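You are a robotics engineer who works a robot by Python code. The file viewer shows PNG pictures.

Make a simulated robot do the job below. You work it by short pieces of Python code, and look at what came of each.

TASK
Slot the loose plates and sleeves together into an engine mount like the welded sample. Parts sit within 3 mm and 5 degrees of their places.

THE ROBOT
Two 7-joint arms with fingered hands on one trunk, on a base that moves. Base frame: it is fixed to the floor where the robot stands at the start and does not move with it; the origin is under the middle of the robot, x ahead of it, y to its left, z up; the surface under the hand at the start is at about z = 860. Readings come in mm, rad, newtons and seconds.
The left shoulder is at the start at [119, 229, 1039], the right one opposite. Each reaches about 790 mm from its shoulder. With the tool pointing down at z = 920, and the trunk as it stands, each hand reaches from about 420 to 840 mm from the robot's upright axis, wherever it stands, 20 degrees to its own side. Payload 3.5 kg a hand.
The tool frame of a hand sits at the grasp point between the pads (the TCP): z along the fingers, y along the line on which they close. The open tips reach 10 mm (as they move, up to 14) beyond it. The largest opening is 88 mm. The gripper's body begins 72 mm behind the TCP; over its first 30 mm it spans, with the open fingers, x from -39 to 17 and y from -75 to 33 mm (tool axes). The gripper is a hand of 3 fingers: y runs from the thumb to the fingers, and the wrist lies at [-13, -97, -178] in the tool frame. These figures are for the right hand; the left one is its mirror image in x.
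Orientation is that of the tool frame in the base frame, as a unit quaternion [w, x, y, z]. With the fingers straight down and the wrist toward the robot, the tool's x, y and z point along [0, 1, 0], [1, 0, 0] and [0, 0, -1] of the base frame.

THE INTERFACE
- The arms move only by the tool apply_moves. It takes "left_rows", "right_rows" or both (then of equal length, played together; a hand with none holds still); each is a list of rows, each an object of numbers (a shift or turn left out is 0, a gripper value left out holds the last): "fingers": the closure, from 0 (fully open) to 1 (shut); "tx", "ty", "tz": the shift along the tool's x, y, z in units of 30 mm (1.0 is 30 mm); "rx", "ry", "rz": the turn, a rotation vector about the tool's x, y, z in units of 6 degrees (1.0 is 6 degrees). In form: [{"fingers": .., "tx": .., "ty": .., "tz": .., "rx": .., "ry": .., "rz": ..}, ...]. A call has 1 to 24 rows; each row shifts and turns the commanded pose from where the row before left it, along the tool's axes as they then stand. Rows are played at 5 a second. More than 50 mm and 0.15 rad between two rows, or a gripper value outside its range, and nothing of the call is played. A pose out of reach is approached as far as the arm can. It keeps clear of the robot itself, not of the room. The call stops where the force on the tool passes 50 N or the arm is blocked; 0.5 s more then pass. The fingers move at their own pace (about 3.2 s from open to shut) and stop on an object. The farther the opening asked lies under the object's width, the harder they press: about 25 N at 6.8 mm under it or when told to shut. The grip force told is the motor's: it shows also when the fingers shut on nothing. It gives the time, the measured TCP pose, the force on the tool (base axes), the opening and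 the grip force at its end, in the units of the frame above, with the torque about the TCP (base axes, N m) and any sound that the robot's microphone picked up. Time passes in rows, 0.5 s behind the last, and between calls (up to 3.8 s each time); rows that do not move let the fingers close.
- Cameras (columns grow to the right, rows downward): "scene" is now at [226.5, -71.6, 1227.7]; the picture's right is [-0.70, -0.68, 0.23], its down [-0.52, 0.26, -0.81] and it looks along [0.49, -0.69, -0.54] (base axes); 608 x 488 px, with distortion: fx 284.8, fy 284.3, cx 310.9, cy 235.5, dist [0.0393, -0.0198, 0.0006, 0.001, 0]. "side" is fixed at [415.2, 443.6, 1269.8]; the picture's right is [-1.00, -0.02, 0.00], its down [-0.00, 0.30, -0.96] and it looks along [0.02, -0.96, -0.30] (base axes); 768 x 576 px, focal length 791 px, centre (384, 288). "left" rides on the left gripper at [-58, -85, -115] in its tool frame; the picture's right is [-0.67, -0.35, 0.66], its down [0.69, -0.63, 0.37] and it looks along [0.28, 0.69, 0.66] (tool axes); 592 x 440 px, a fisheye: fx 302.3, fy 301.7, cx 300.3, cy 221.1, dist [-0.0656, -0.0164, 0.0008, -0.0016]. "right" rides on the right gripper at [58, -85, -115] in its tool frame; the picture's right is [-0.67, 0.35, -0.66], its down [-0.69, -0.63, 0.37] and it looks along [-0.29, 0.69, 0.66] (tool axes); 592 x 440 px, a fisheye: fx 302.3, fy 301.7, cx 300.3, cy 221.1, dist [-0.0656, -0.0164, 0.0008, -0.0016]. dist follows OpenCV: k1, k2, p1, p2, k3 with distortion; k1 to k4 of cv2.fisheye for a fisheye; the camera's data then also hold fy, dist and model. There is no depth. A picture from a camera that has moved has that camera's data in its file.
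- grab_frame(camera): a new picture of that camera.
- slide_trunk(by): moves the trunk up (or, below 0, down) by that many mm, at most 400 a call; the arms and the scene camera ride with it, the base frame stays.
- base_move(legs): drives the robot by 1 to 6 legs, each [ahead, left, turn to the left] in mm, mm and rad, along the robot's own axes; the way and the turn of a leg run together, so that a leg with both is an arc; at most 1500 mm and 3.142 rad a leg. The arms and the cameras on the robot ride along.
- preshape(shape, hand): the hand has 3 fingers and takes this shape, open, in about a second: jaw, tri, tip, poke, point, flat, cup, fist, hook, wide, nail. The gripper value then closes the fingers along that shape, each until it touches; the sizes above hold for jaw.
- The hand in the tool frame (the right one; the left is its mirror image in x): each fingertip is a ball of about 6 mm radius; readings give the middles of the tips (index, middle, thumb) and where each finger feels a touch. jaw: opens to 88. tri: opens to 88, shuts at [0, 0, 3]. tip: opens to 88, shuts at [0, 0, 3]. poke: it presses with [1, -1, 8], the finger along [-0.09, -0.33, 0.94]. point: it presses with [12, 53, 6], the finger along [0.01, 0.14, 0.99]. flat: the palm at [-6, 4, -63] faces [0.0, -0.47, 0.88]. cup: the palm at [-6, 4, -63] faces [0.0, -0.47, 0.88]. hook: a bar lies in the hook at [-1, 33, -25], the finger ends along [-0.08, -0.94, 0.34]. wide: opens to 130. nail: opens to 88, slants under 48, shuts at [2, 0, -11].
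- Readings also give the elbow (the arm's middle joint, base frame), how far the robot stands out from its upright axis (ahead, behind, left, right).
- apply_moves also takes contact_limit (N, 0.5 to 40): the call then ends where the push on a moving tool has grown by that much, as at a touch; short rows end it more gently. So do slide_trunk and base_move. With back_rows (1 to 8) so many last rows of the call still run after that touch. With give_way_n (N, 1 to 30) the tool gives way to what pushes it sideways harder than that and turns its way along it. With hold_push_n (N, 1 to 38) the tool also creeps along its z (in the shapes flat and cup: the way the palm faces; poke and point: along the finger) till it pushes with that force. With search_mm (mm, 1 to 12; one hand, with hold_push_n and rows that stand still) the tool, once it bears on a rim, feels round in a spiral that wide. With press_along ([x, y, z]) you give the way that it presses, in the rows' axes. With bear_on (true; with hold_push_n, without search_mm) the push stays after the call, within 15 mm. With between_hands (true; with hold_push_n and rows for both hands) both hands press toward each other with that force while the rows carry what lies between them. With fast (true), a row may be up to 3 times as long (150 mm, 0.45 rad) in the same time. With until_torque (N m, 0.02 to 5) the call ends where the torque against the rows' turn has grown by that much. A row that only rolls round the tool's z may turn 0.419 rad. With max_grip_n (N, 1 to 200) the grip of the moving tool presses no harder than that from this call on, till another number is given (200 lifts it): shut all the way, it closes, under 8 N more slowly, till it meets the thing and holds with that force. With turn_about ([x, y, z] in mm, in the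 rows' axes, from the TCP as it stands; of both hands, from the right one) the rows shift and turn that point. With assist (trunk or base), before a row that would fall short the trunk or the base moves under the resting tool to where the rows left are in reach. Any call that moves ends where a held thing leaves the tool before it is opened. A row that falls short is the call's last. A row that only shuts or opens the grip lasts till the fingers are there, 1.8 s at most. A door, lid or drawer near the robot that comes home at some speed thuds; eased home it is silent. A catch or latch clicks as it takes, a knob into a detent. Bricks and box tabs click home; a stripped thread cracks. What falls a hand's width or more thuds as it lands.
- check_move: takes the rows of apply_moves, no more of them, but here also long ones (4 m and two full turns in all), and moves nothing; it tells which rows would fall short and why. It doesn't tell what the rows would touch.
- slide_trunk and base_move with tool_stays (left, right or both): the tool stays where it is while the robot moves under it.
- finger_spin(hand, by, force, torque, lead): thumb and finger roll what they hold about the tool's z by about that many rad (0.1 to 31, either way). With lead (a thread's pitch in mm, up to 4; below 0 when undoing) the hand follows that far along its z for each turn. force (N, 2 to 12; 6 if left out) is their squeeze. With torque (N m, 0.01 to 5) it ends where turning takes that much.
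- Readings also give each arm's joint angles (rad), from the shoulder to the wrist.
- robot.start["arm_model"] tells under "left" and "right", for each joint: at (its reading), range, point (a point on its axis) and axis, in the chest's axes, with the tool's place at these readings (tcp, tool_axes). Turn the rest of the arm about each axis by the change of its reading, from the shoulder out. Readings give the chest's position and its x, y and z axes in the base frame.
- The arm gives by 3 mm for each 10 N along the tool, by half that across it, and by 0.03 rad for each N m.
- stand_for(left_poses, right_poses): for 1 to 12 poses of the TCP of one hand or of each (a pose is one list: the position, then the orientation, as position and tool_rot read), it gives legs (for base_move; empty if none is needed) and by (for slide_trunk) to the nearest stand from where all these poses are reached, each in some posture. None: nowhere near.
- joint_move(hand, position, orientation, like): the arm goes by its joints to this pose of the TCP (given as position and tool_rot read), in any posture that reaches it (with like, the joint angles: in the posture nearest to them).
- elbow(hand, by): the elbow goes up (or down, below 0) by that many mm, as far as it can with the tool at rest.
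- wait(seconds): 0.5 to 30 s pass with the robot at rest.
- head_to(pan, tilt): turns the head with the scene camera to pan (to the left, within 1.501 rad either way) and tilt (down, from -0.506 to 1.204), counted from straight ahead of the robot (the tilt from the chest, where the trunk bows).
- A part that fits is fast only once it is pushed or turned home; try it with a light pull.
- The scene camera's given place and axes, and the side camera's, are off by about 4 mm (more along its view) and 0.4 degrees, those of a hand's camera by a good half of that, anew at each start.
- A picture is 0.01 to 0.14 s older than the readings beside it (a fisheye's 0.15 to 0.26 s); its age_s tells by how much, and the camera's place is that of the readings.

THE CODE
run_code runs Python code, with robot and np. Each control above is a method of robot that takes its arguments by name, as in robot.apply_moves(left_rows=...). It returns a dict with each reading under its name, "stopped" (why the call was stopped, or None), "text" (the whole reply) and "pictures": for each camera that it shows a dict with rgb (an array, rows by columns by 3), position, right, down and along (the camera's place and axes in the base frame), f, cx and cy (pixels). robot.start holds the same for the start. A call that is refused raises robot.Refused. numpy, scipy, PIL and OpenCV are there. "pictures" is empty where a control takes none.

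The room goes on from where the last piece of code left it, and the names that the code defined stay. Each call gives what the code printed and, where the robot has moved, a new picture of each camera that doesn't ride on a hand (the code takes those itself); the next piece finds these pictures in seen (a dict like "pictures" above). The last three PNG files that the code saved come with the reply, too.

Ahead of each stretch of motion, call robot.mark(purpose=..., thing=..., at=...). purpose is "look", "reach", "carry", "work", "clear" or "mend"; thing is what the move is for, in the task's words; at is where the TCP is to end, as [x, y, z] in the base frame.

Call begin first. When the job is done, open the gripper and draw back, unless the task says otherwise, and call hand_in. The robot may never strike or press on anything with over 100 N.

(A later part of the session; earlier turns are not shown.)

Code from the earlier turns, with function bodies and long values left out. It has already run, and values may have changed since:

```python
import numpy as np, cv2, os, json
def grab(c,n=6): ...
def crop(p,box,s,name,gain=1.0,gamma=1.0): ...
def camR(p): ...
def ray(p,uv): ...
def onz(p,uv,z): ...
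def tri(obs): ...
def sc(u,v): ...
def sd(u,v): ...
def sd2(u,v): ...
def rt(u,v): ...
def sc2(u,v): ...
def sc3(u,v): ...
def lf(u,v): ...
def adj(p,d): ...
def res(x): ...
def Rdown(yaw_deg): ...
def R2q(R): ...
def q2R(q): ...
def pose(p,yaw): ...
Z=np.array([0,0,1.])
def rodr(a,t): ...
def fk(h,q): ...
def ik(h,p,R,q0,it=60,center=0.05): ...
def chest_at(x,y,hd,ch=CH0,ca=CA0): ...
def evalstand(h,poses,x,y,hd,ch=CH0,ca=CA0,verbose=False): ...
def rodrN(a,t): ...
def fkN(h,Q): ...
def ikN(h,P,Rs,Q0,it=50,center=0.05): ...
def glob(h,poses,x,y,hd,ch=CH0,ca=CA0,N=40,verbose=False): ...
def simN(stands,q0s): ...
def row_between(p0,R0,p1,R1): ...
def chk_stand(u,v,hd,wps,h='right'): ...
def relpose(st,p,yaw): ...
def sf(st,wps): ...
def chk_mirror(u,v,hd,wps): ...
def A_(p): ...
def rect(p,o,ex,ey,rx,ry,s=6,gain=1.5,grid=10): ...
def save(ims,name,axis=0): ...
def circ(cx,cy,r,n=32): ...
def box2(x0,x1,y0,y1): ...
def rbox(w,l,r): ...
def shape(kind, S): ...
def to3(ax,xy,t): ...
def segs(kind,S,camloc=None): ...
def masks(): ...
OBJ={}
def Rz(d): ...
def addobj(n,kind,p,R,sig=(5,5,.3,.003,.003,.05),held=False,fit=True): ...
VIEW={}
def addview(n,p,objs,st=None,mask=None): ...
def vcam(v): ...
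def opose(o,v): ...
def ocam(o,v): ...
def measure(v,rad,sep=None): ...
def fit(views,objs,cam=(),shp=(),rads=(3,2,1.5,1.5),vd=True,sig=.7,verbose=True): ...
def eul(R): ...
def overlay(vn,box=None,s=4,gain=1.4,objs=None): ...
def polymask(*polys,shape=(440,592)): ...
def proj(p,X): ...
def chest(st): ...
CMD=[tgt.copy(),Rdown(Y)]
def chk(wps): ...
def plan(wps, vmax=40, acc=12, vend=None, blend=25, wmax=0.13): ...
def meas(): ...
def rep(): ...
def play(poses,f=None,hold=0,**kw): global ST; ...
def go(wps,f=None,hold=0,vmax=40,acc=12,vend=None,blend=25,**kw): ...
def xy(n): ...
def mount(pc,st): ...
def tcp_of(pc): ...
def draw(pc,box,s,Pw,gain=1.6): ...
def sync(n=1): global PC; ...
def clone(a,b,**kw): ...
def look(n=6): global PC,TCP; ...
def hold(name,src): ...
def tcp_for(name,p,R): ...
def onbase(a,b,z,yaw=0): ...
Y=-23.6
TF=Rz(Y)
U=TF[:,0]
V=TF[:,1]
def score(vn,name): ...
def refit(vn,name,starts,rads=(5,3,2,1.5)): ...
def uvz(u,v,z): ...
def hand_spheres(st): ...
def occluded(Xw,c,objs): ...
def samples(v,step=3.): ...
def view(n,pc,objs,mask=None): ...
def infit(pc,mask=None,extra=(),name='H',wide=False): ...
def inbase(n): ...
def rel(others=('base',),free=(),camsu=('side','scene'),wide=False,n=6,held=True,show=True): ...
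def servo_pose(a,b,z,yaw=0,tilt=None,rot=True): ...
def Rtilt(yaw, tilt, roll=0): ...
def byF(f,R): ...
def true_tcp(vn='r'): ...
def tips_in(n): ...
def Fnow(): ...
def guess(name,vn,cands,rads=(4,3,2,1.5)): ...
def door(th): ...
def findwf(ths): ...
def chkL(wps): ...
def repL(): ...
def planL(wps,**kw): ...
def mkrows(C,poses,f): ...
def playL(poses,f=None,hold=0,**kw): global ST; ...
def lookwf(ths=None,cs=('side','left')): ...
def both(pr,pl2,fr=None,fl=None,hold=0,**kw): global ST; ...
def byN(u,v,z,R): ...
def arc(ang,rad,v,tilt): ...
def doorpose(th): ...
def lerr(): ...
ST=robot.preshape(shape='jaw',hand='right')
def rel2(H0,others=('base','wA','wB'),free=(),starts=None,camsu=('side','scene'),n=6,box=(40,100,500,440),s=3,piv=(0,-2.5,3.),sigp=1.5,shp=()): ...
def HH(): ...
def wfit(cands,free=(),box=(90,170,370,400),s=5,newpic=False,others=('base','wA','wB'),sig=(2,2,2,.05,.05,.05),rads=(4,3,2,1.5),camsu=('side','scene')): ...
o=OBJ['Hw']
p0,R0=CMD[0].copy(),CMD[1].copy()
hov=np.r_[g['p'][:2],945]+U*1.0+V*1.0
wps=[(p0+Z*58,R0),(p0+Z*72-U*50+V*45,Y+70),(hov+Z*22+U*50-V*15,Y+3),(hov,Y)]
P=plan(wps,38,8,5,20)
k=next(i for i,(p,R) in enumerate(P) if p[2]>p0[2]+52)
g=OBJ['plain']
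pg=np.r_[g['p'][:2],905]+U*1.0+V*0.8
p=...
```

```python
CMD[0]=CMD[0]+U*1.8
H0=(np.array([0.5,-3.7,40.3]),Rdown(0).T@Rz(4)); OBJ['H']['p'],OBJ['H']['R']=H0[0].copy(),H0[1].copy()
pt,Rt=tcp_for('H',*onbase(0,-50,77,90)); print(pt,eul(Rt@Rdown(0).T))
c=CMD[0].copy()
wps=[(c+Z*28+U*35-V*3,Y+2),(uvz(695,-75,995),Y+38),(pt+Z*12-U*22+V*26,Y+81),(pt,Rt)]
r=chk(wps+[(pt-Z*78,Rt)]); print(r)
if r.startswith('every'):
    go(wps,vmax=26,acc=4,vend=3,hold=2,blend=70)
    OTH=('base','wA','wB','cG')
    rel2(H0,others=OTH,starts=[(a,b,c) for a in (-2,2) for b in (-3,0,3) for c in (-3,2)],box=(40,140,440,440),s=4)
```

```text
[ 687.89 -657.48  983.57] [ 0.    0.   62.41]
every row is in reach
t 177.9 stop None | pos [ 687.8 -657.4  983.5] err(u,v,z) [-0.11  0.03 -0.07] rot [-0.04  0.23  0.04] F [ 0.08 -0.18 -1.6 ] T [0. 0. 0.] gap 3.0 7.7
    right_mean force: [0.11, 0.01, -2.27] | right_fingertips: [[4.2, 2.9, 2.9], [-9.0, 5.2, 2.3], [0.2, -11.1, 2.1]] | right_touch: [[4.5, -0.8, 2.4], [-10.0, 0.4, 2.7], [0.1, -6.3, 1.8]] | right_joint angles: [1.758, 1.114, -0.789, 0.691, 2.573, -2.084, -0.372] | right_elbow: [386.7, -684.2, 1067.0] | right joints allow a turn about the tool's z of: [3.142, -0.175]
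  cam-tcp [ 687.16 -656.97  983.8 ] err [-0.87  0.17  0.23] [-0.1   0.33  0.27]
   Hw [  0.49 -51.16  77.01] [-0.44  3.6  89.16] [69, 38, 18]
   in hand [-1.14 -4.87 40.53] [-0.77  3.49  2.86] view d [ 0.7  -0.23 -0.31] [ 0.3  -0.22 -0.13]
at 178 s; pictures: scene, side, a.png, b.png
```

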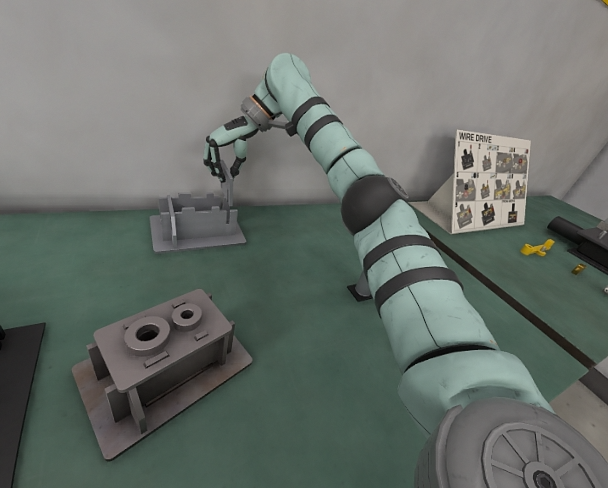

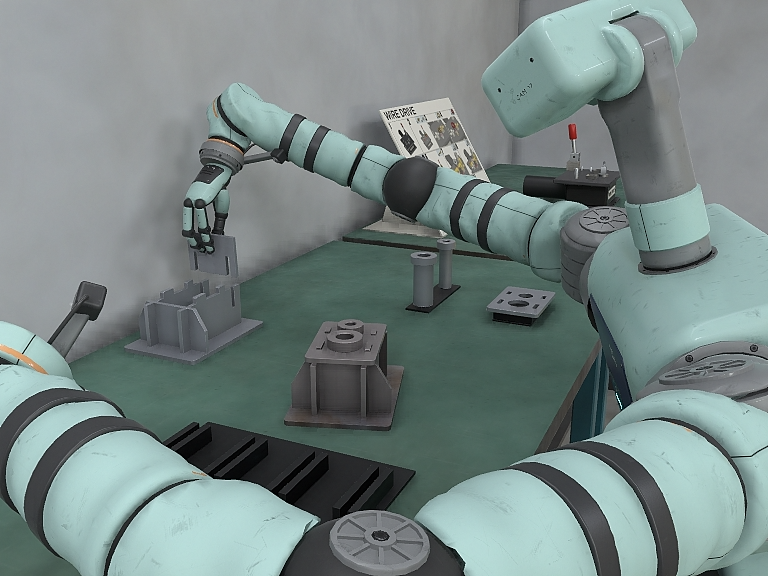

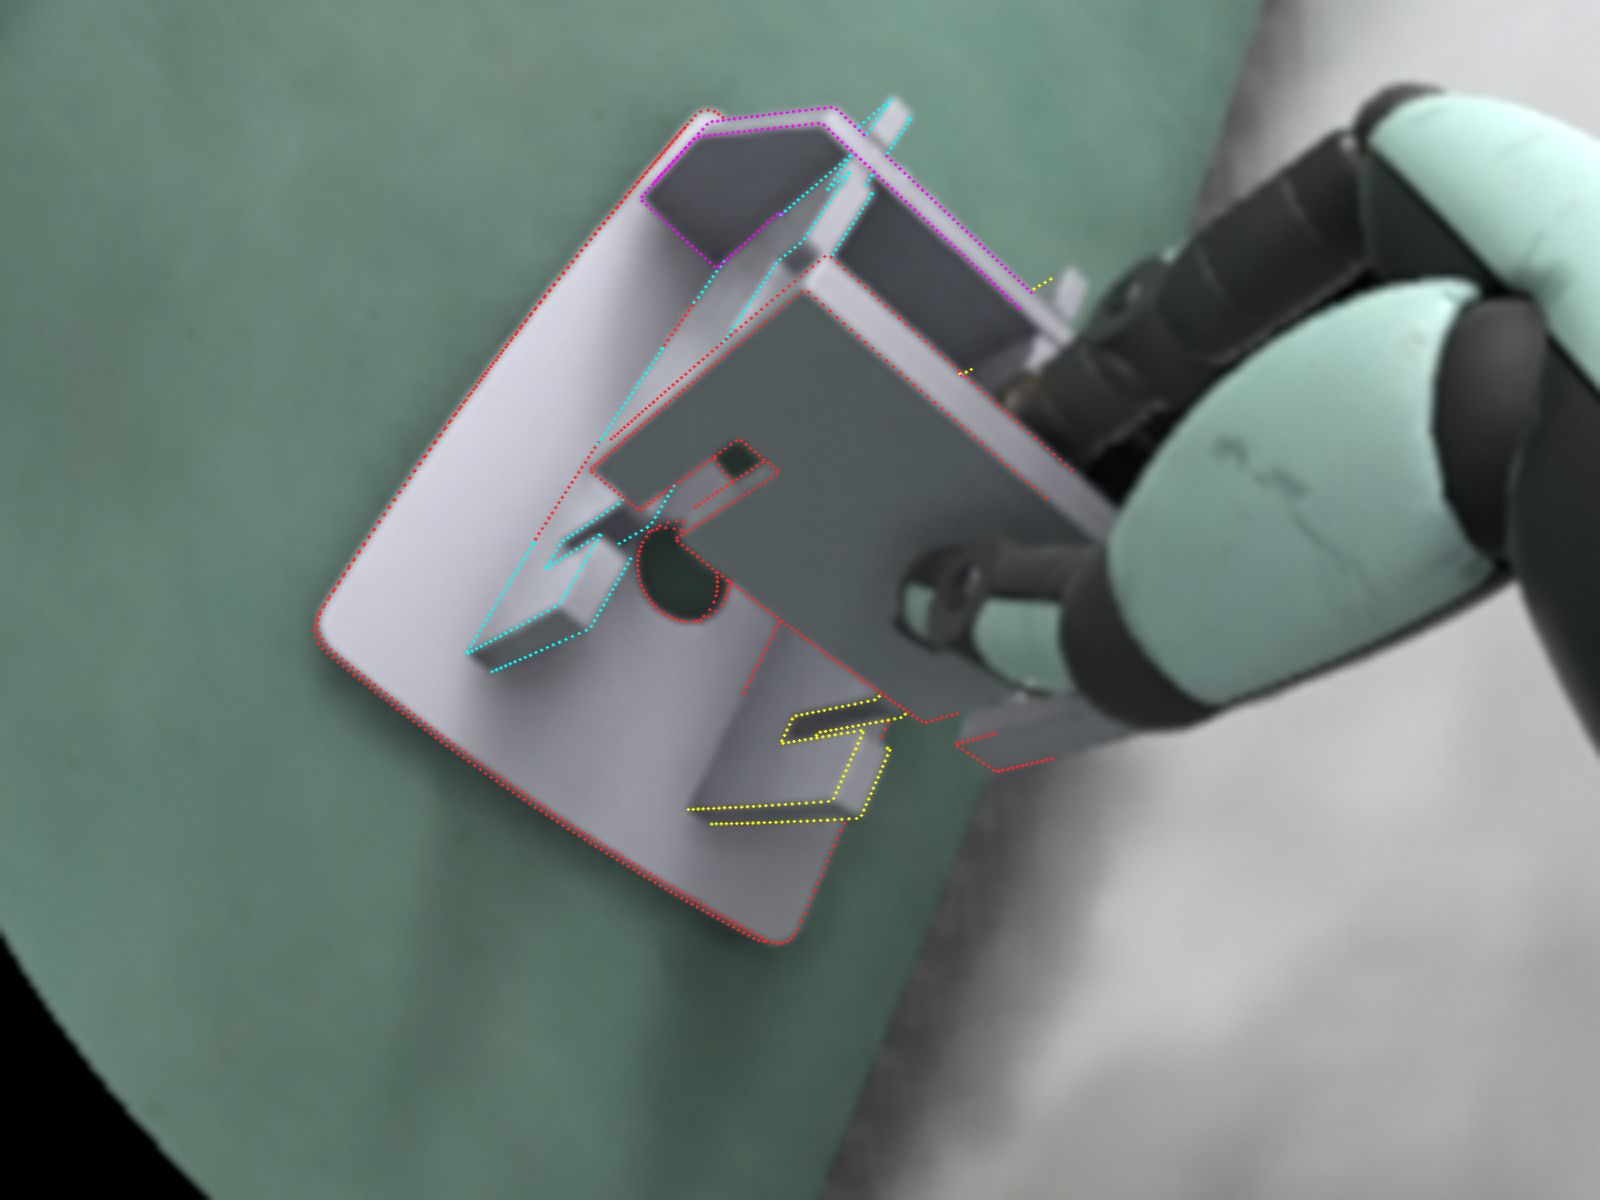

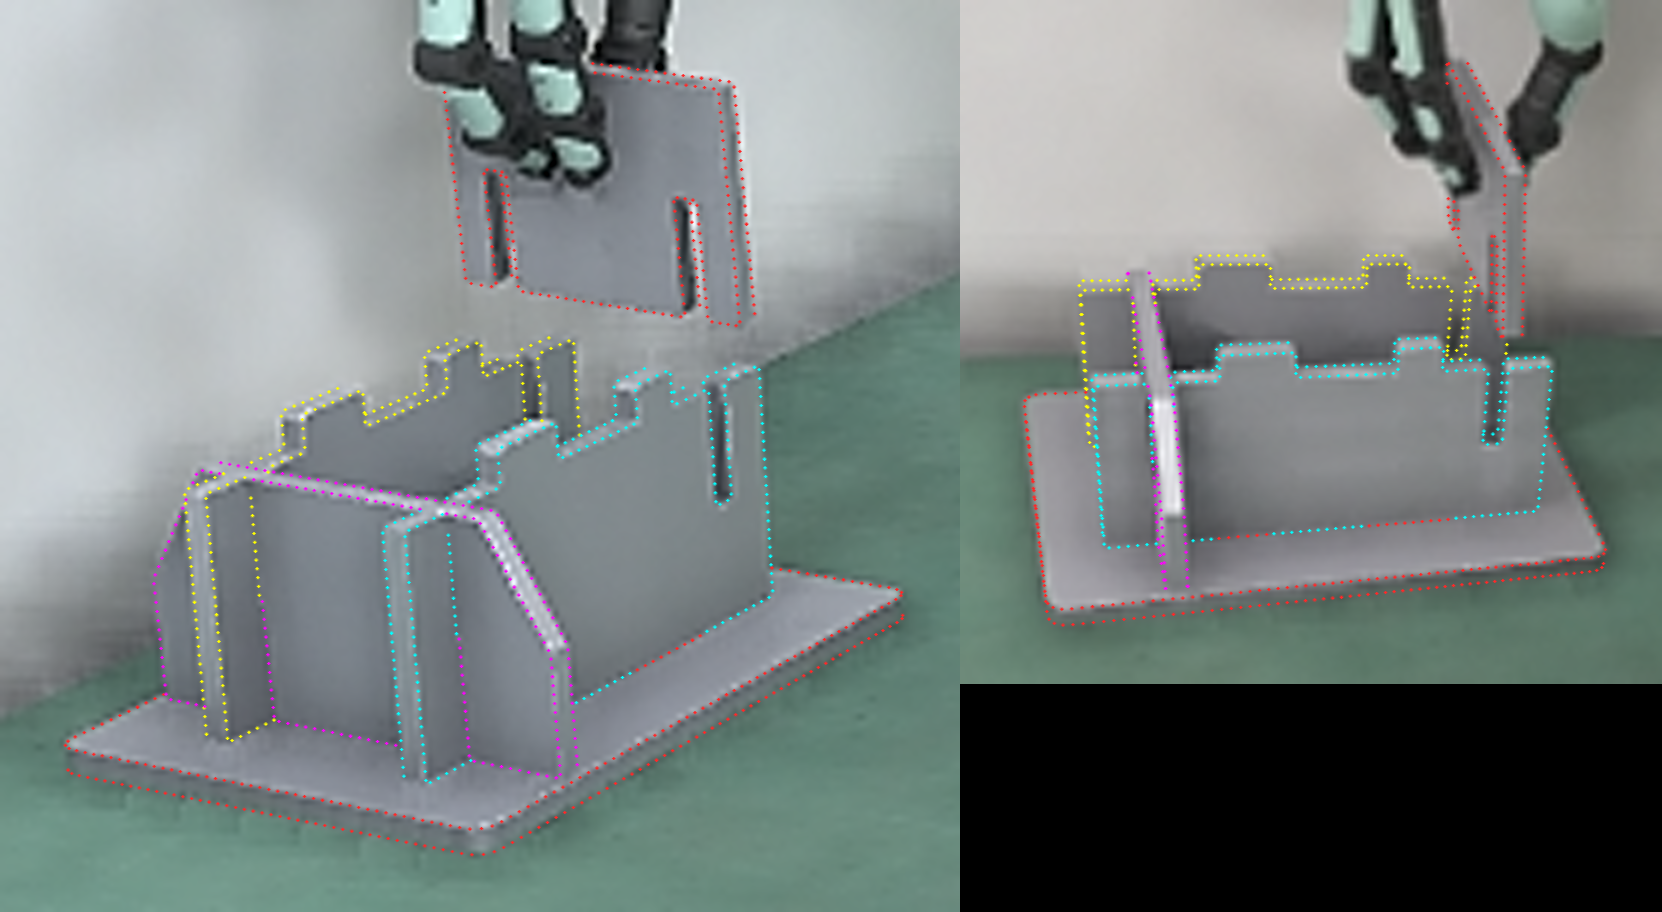

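```python
ps=servo_pose(0,-49.9,62,89.8); print(chk([ps,servo_pose(0,-49.9,0,89.8)]))
go([ps],vmax=6,acc=2,vend=1.5,hold=3)
rel2(HH(),others=OTH,free=('wA','wB'),shp=('cw',),box=(90,170,370,400),s=5)
```

```text
every row is in reach
t 180.2 stop None | pos [ 688.3 -656.8  968.7] err(u,v,z) [ 0.34  2.08 -0.09] rot [-0.29 -0.07 -0.12] F [ 0.62 -0.17 -1.7 ] T [ 0.   -0.05  0.03] gap 3.3 8.1
    right_mean force: [0.0, 0.24, -2.25] | right_fingertips: [[4.2, 2.9, 2.9], [-9.0, 5.2, 2.3], [0.2, -11.1, 2.1]] | right_touch: [[3.5, -1.3, 3.3], [-9.6, 0.1, 1.1], [-0.5, -7.1, 1.5]] | right_joint angles: [1.684, 1.131, -0.747, 0.728, 2.592, -2.028, -0.417] | right_elbow: [381.6, -691.8, 1052.8] | right joints allow a turn about the tool's z of: [3.142, -0.175]
  cam-tcp [ 686.67 -658.61  970.18] err [-0.43 -0.23  1.38] [-0.36 -0.02 -0.12]
   Hw [  0.82 -49.88  62.27] [-0.52  0.47 90.92] [73, 27, 14]
   wA [28.03 -0.05 -0.02] [ 0.18 -0.22  0.02] [34, 37, 3]
   wB [-27.98   0.01  -0.01] [-0.05 -0.11  0.11] [40, 51, 19]
{'cw': 40.63}
   in hand [-1.28 -4.3  41.46] [-0.88  3.72  4.4 ] view d [-0.2  -0.24  0.85] [ 0.16 -0.34  0.09]
at 180 s; pictures: scene, side, a.png, b.png
```

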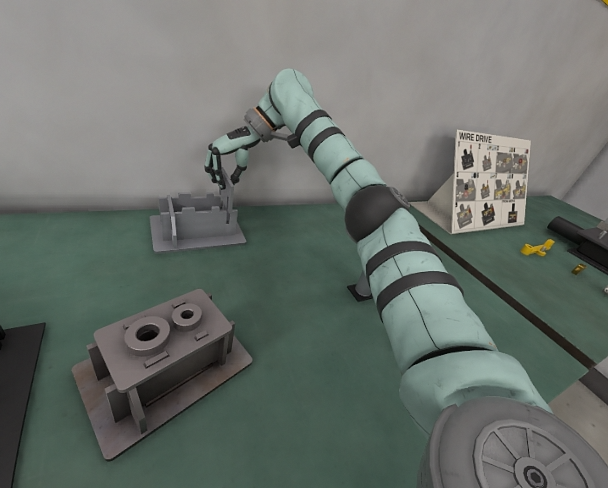

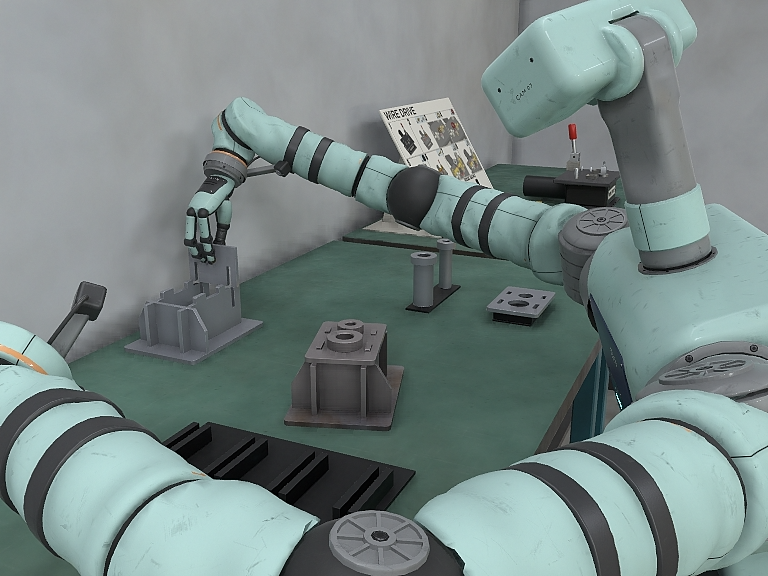

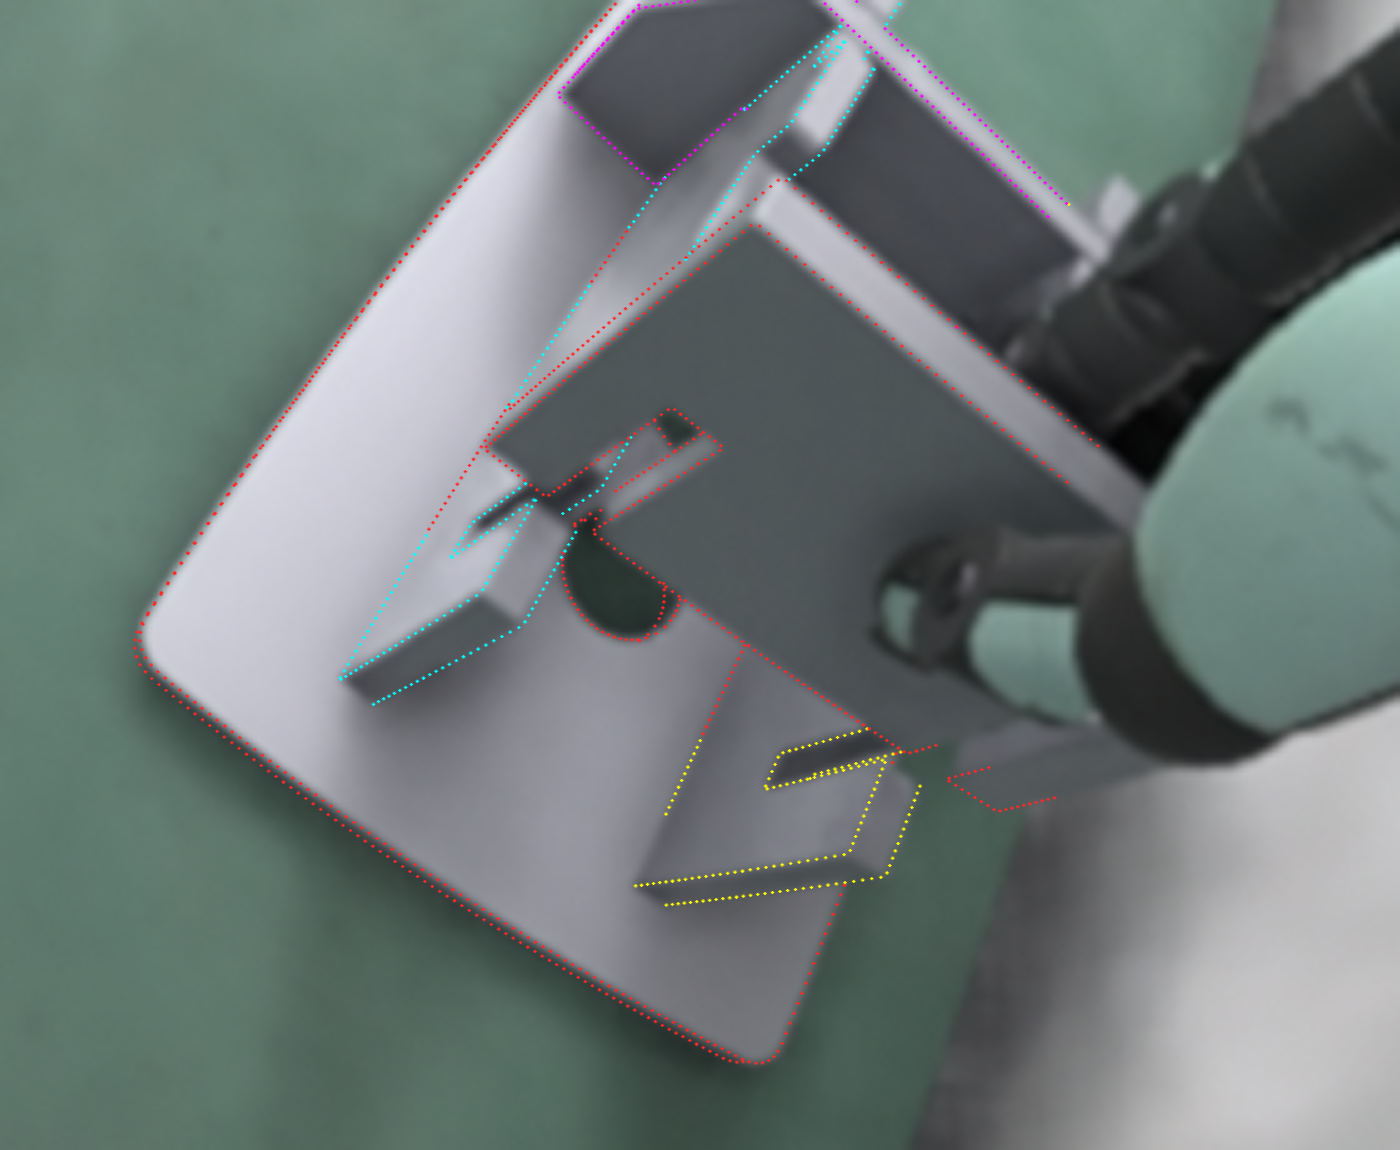

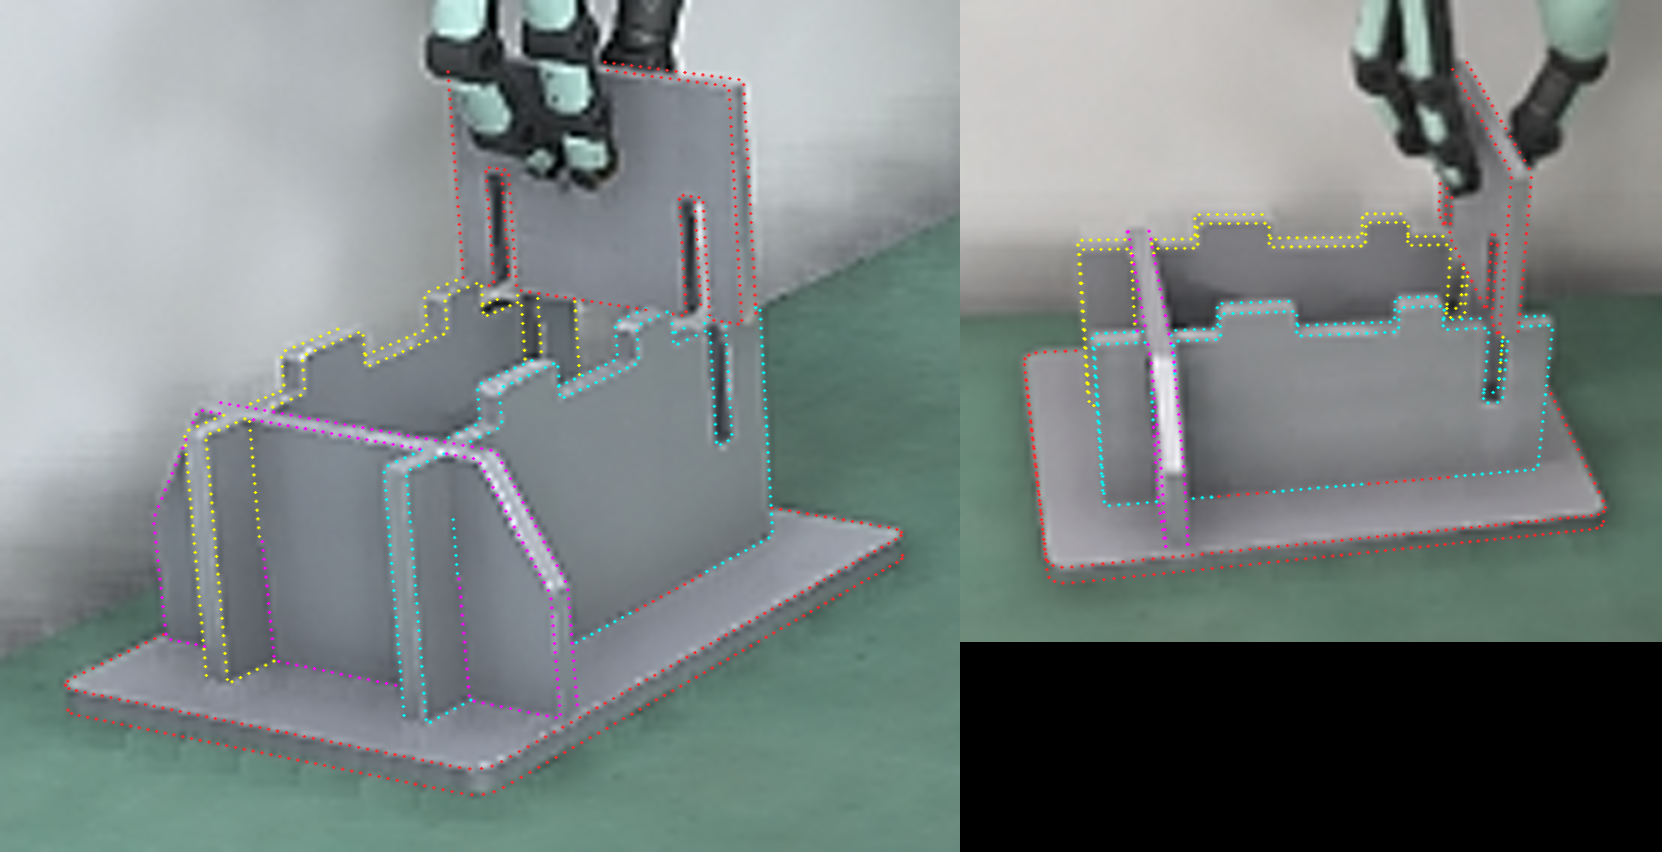

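```python
play([servo_pose(0,-49.9,z,90.3) for z in (61.6,60.8,60,59.2,58.2,57)],hold=2)
wfit([(a,-50,z,90) for a in(-1,1) for z in (57,60)],newpic=True,others=OTH)
if inbase('Hw')[0][2]<58.3 and ST['right_mean force'][2]<-1.2:
    play([servo_pose(0,-49.9,z,90) for z in (55,51.5,47,42.5,38.5,35,33,32)],hold=2)
    wfit([(a,-50,z,90) for a in(-1,1) for z in (32,34)],newpic=True,others=OTH)
```

```text
t 181.8 stop None | pos [ 688.5 -657.   965. ] err(u,v,z) [1.03 2.33 1.46] rot [0.04 0.15 0.17] F [ 0.2  -0.46 -2.2 ] T [-0.03  0.02  0.02] gap 3.3 7.7
    right_mean force: [0.32, 0.23, -2.41] | right_fingertips: [[4.2, 2.9, 2.9], [-9.0, 5.2, 2.3], [0.2, -11.1, 2.1]] | right_touch: [[4.6, -1.0, 3.0], [-9.4, 0.3, 1.5], [-0.1, -6.0, 3.2]] | right_joint angles: [1.669, 1.131, -0.738, 0.726, 2.599, -2.019, -0.417] | right_elbow: [382.1, -690.9, 1049.9] | right joints allow a turn about the tool's z of: [3.142, -0.175]
  cam-tcp [ 686.54 -657.83  963.32] err [-0.44  0.78 -0.22] [0.03 0.17 0.23]
   Hw [ -0.48 -48.86  57.07] [ 0.21  0.   90.79] [73, 29, 17]
   in hand [-0.91 -4.46 39.77] [-0.84  4.11  4.54] view d [ 0.85 -1.27 -0.27] [ 0.19 -0.29  0.05]
t 183.9 stop None | pos [ 685.7 -659.   940.1] err(u,v,z) [-1.1   0.42  1.62] rot [-0.25 -0.01  0.11] F [-0.19  0.68 -1.7 ] T [0.02 0.01 0.  ] gap 3.2 8.0
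    right_mean force: [-0.24, -0.14, -1.93] | right_fingertips: [[4.2, 2.9, 2.9], [-9.1, 4.8, 3.5], [0.2, -11.1, 2.1]] | right_touch: [[3.6, -0.5, 3.0], [-10.1, 0.0, 2.7], [0.9, -6.9, 2.4]] | right_joint angles: [1.581, 1.152, -0.717, 0.812, 2.557, -1.929, -0.45] | right_elbow: [372.8, -701.0, 1031.6] | right joints allow a turn about the tool's z of: [3.142, -0.175]
  cam-tcp [ 686.62 -658.55  938.75] err [-0.44  1.2   0.27] [-0.16  0.    0.14]
   Hw [ -0.99 -49.63  31.84] [ 0.23 -0.64 89.46] [52, 19, 20]
   in hand [ 0.17 -4.62 40.44] [-0.48  3.28  4.1 ] view d [ 0.41 -1.04 -0.27] [ 0.17 -0.02  0.02]
at 184 s; pictures: scene, side, a.png, b.png
```

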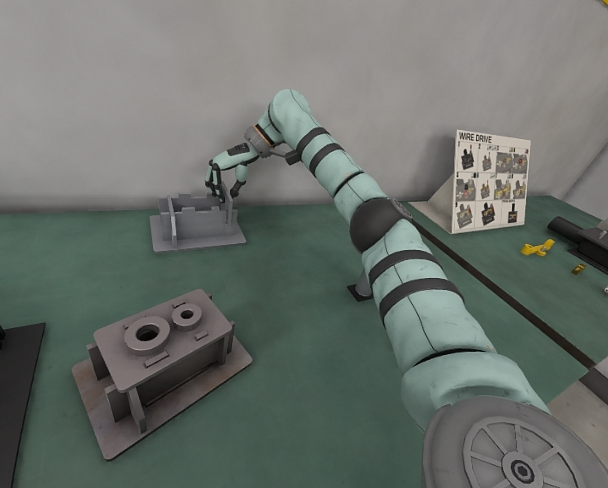

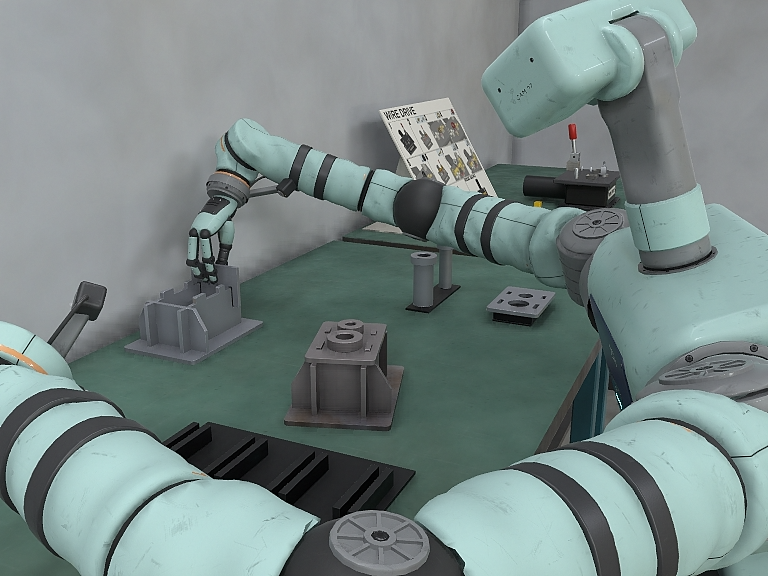

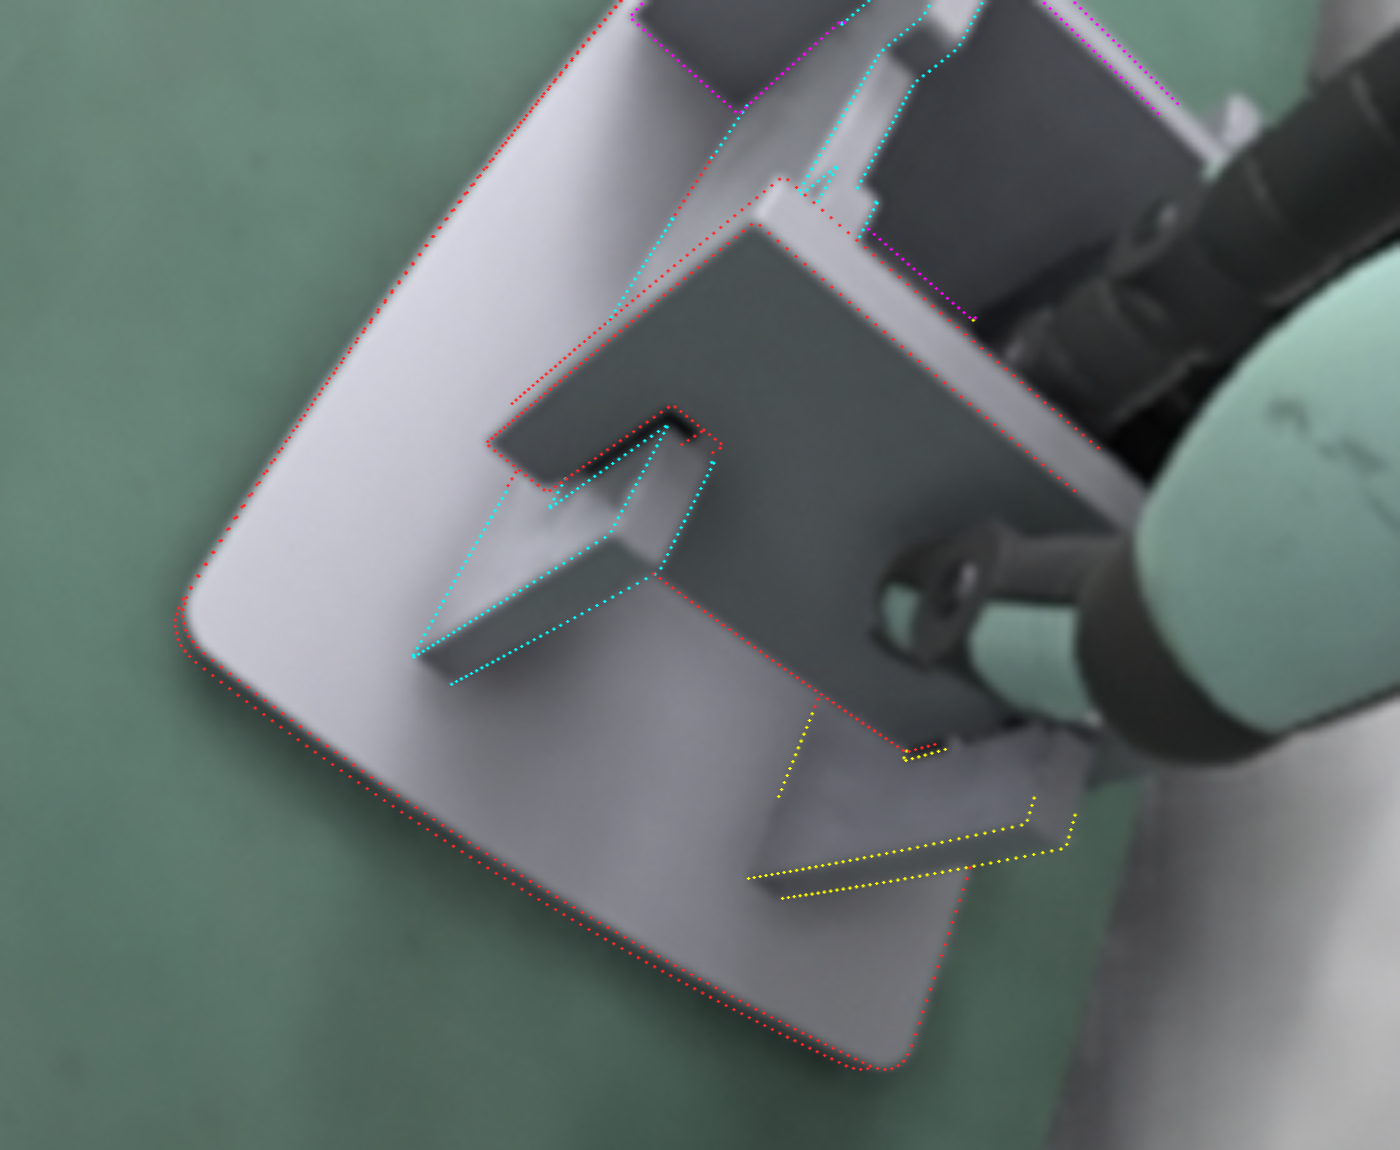

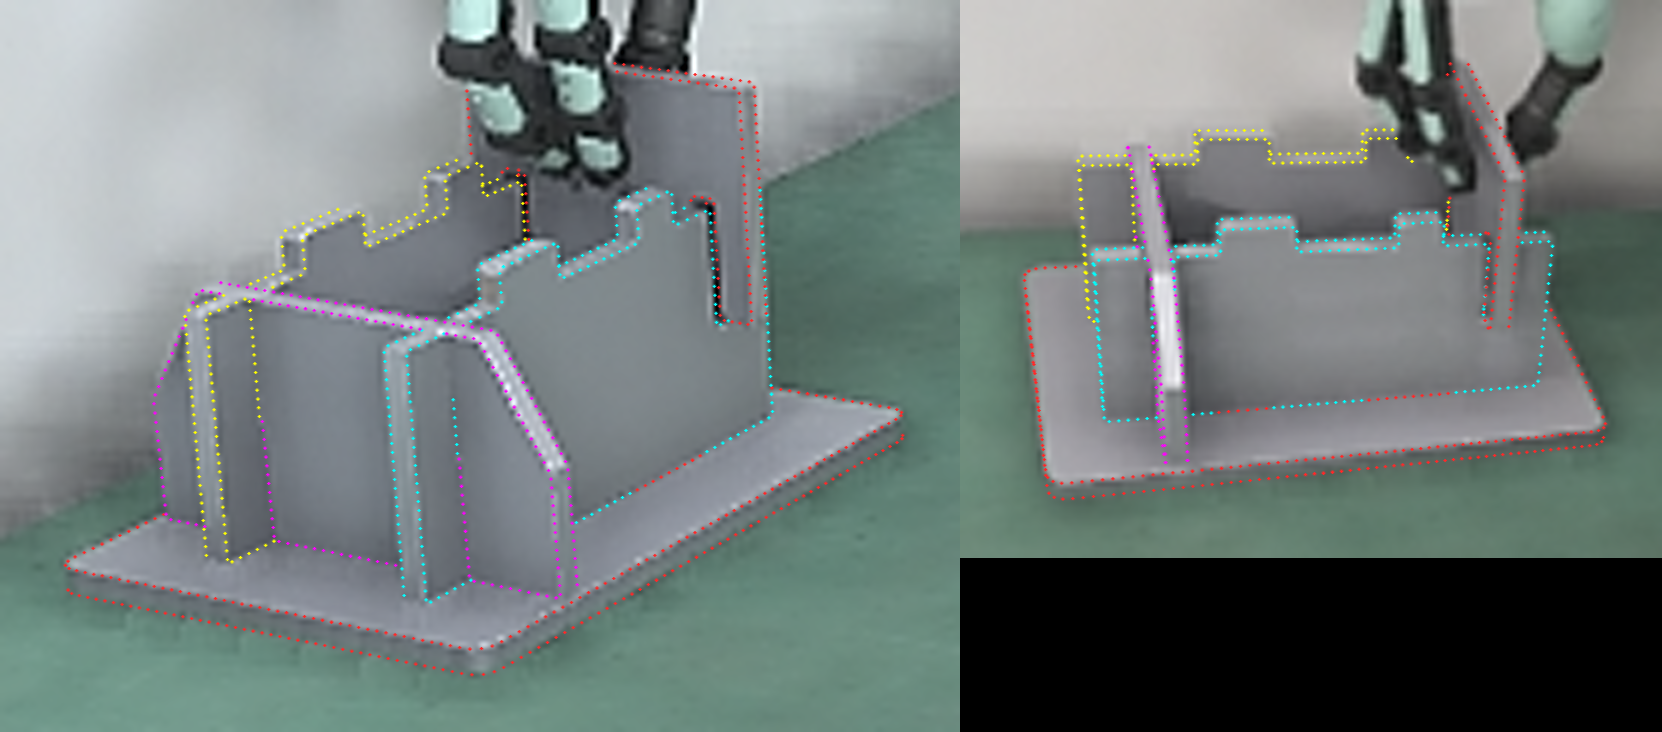

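```python
play([servo_pose(a,-49.8,z,89.7) for a,z in ((-.2,31.5),(0.1,31),(0.1,30.3),(0.1,29.6),(0.1,28.9),(0.1,28.2),(0.1,27.5))],hold=2)
wfit([(a,-50,z,90) for a in(-1,0,1) for z in (27.5,30)],newpic=True,others=OTH)
```

```text
t 185.8 stop None | pos [ 688.1 -659.1  934.4] err(u,v,z) [0.22 1.   0.28] rot [ 0.34 -0.15 -0.14] F [ 0.8   1.66 -0.4 ] T [ 0.02  0.02 -0.03] gap 2.6 8.2
    right_mean force: [1.2, 0.68, -1.24] | right_fingertips: [[4.2, 2.9, 2.9], [-9.1, 4.8, 3.5], [0.2, -11.1, 2.1]] | right_touch: [[3.9, -0.9, 2.6], [-10.3, 0.0, 3.6], [-0.1, -6.3, 1.8]] | right_joint angles: [1.573, 1.152, -0.714, 0.817, 2.546, -1.916, -0.459] | right_elbow: [372.2, -704.4, 1032.9] | right joints allow a turn about the tool's z of: [3.142, -0.175]
  cam-tcp [ 686.35 -659.62  934.64] err [-1.18 -0.18  0.52] [ 0.13 -0.07 -0.18]
   Hw [ -0.87 -49.57  28.2 ] [ 1.62 -0.48 89.61] [69, 18, 19]
   in hand [ 0.56 -3.22 40.06] [1.23 3.1  4.33] view d [ 1.35 -1.09  0.28] [ 0.07 -0.1   0.04]
at 186 s; pictures: scene, side, a.png, b.png
```

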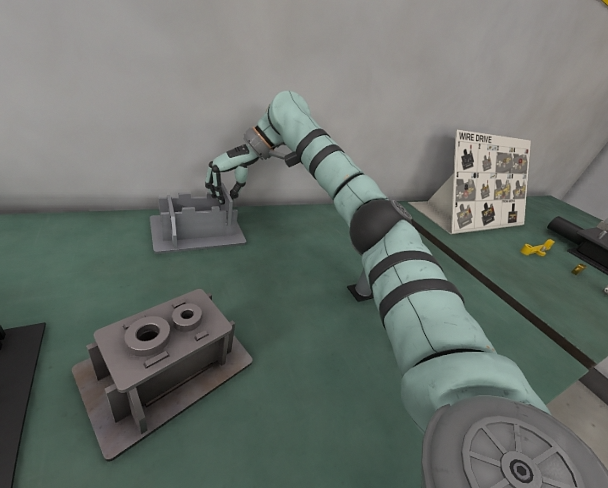

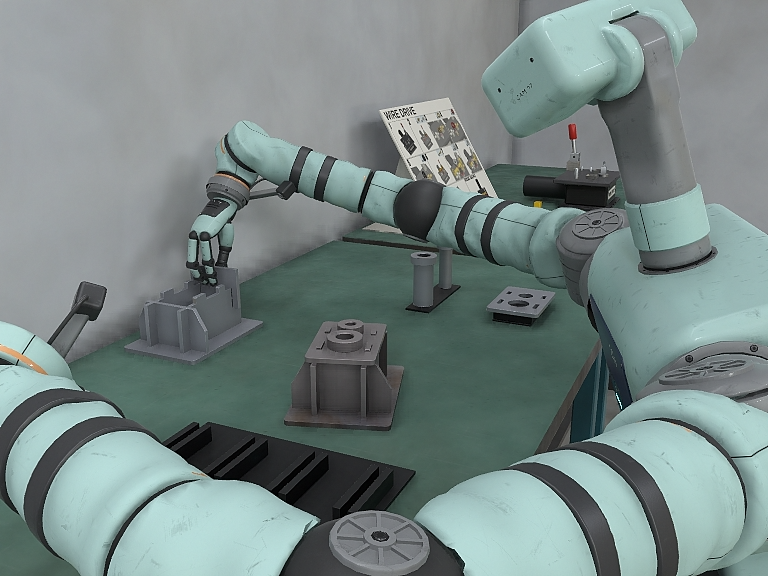

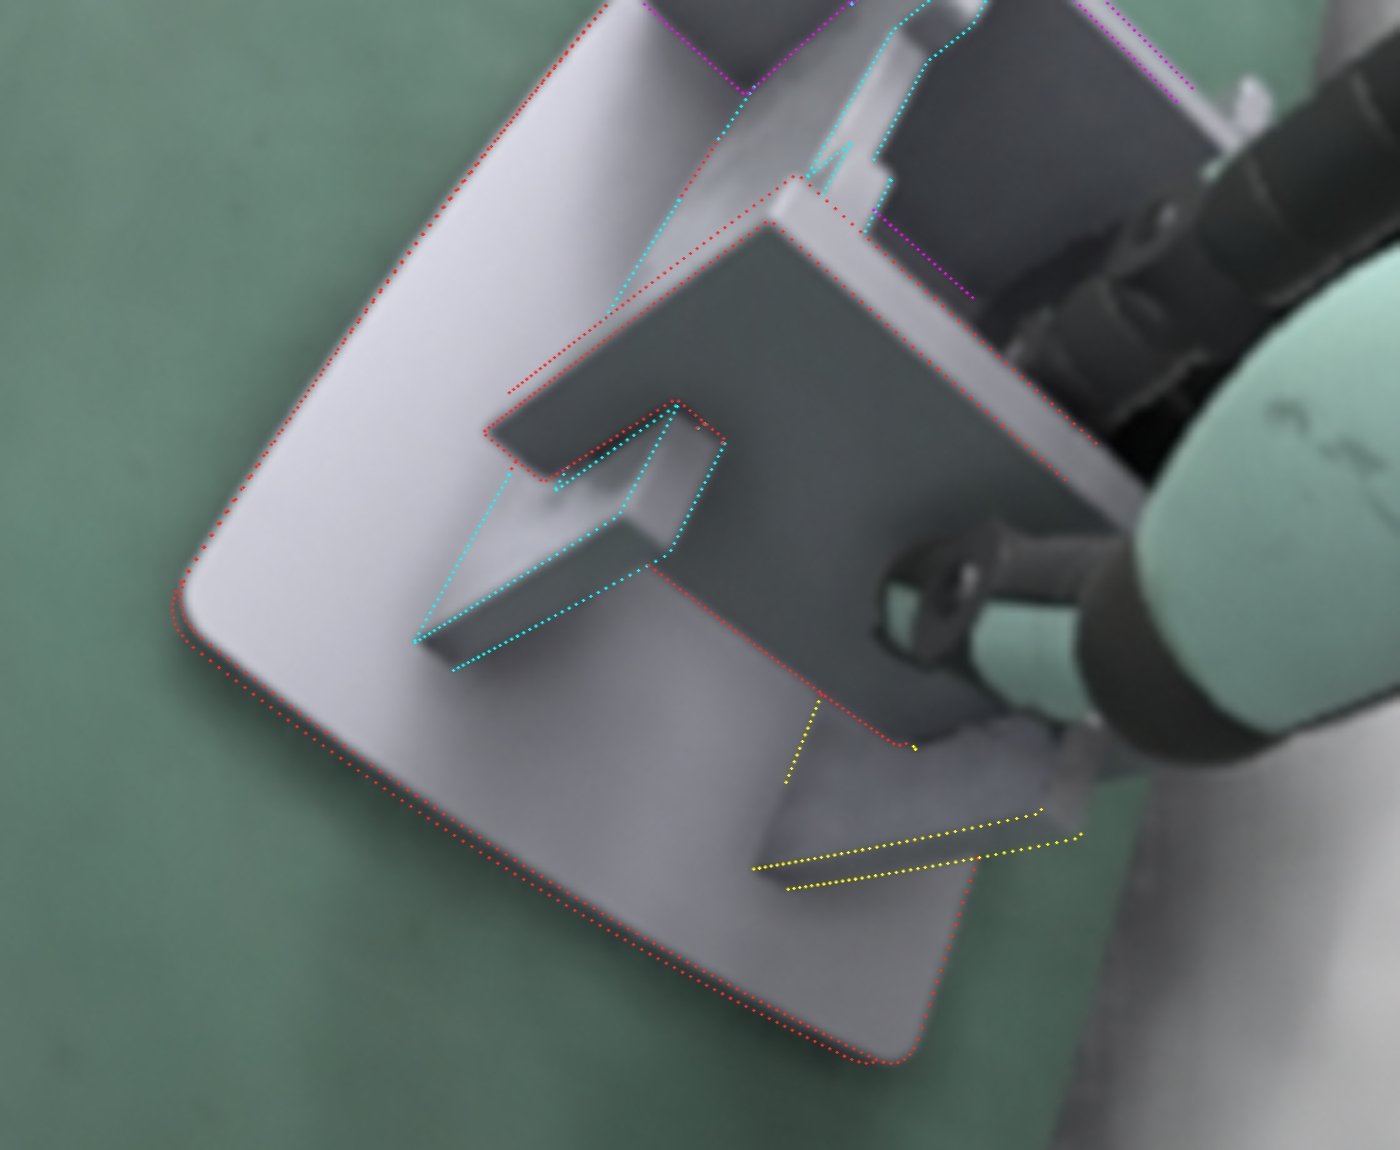

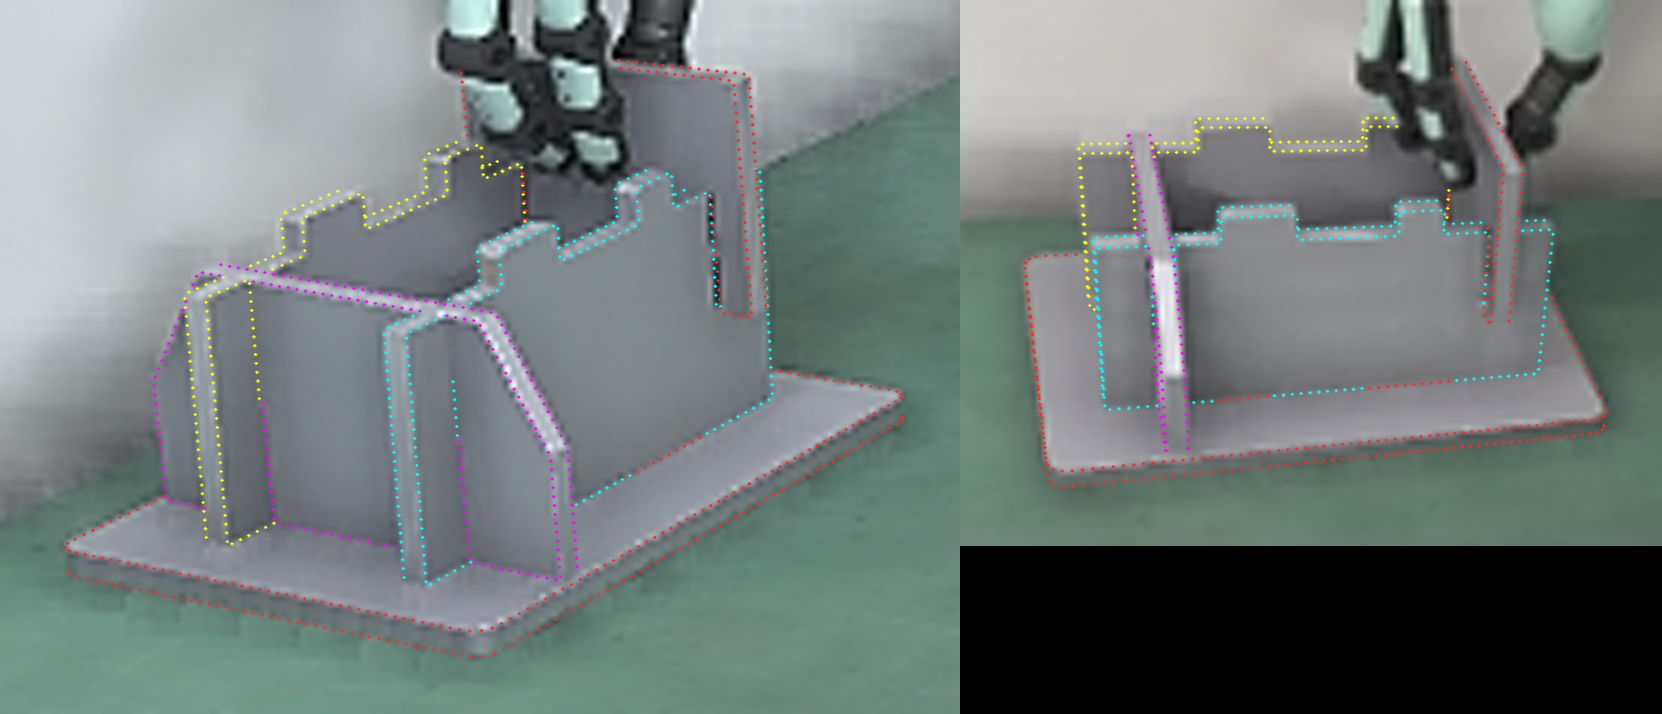

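```python
play([servo_pose(a,-49.4,z,89.7,tilt=(0,.3,0)) for a,z in ((-.3,28.4),(0.1,28),(0.1,27.2),(0.1,26.2),(0.1,25))],hold=2)
wfit([(a,-50,z,90) for a in(-1,0,1) for z in (25,28)],newpic=True,others=OTH,free=('wA','wB'))
```

```text
t 187.3 stop None | pos [ 689.4 -658.9  932.4] err(u,v,z) [1.28 1.19 1.47] rot [-0.04  0.09  0.22] F [-0.53  0.21 -2.4 ] T [ 0.    0.04 -0.05] gap 2.6 7.6
    right_mean force: [-0.21, 0.25, -1.72] | right_fingertips: [[4.2, 2.9, 2.9], [-9.1, 4.8, 3.5], [0.2, -11.1, 2.1]] | right_touch: [[4.0, -1.1, 3.3], [-9.3, -0.2, 2.4], [-0.2, -7.1, 1.2]] | right_joint angles: [1.559, 1.157, -0.709, 0.846, 2.522, -1.892, -0.478] | right_elbow: [373.0, -707.1, 1029.6] | right joints allow a turn about the tool's z of: [3.142, -0.175]
  cam-tcp [ 686.33 -658.7   932.54] err [-1.6   0.14  1.61] [-0.04  0.02  0.35]
   Hw [ -0.15 -50.27  24.58] [ 1.24  1.31 89.62] [69, 17, 16]
   wA [28.07 -0.12 -0.01] [ 0.11 -0.32  0.07] [19, 32, 3]
   wB [-28.    -0.03  -0.01] [0.09 0.03 0.07] [65, 46, 15]
   in hand [ 0.27 -4.34 41.53] [2.05 4.24 3.74] view d [1.12 0.   1.53] [ 0.16 -0.05 -0.03]
at 187 s; pictures: scene, side, a.png, b.png
```

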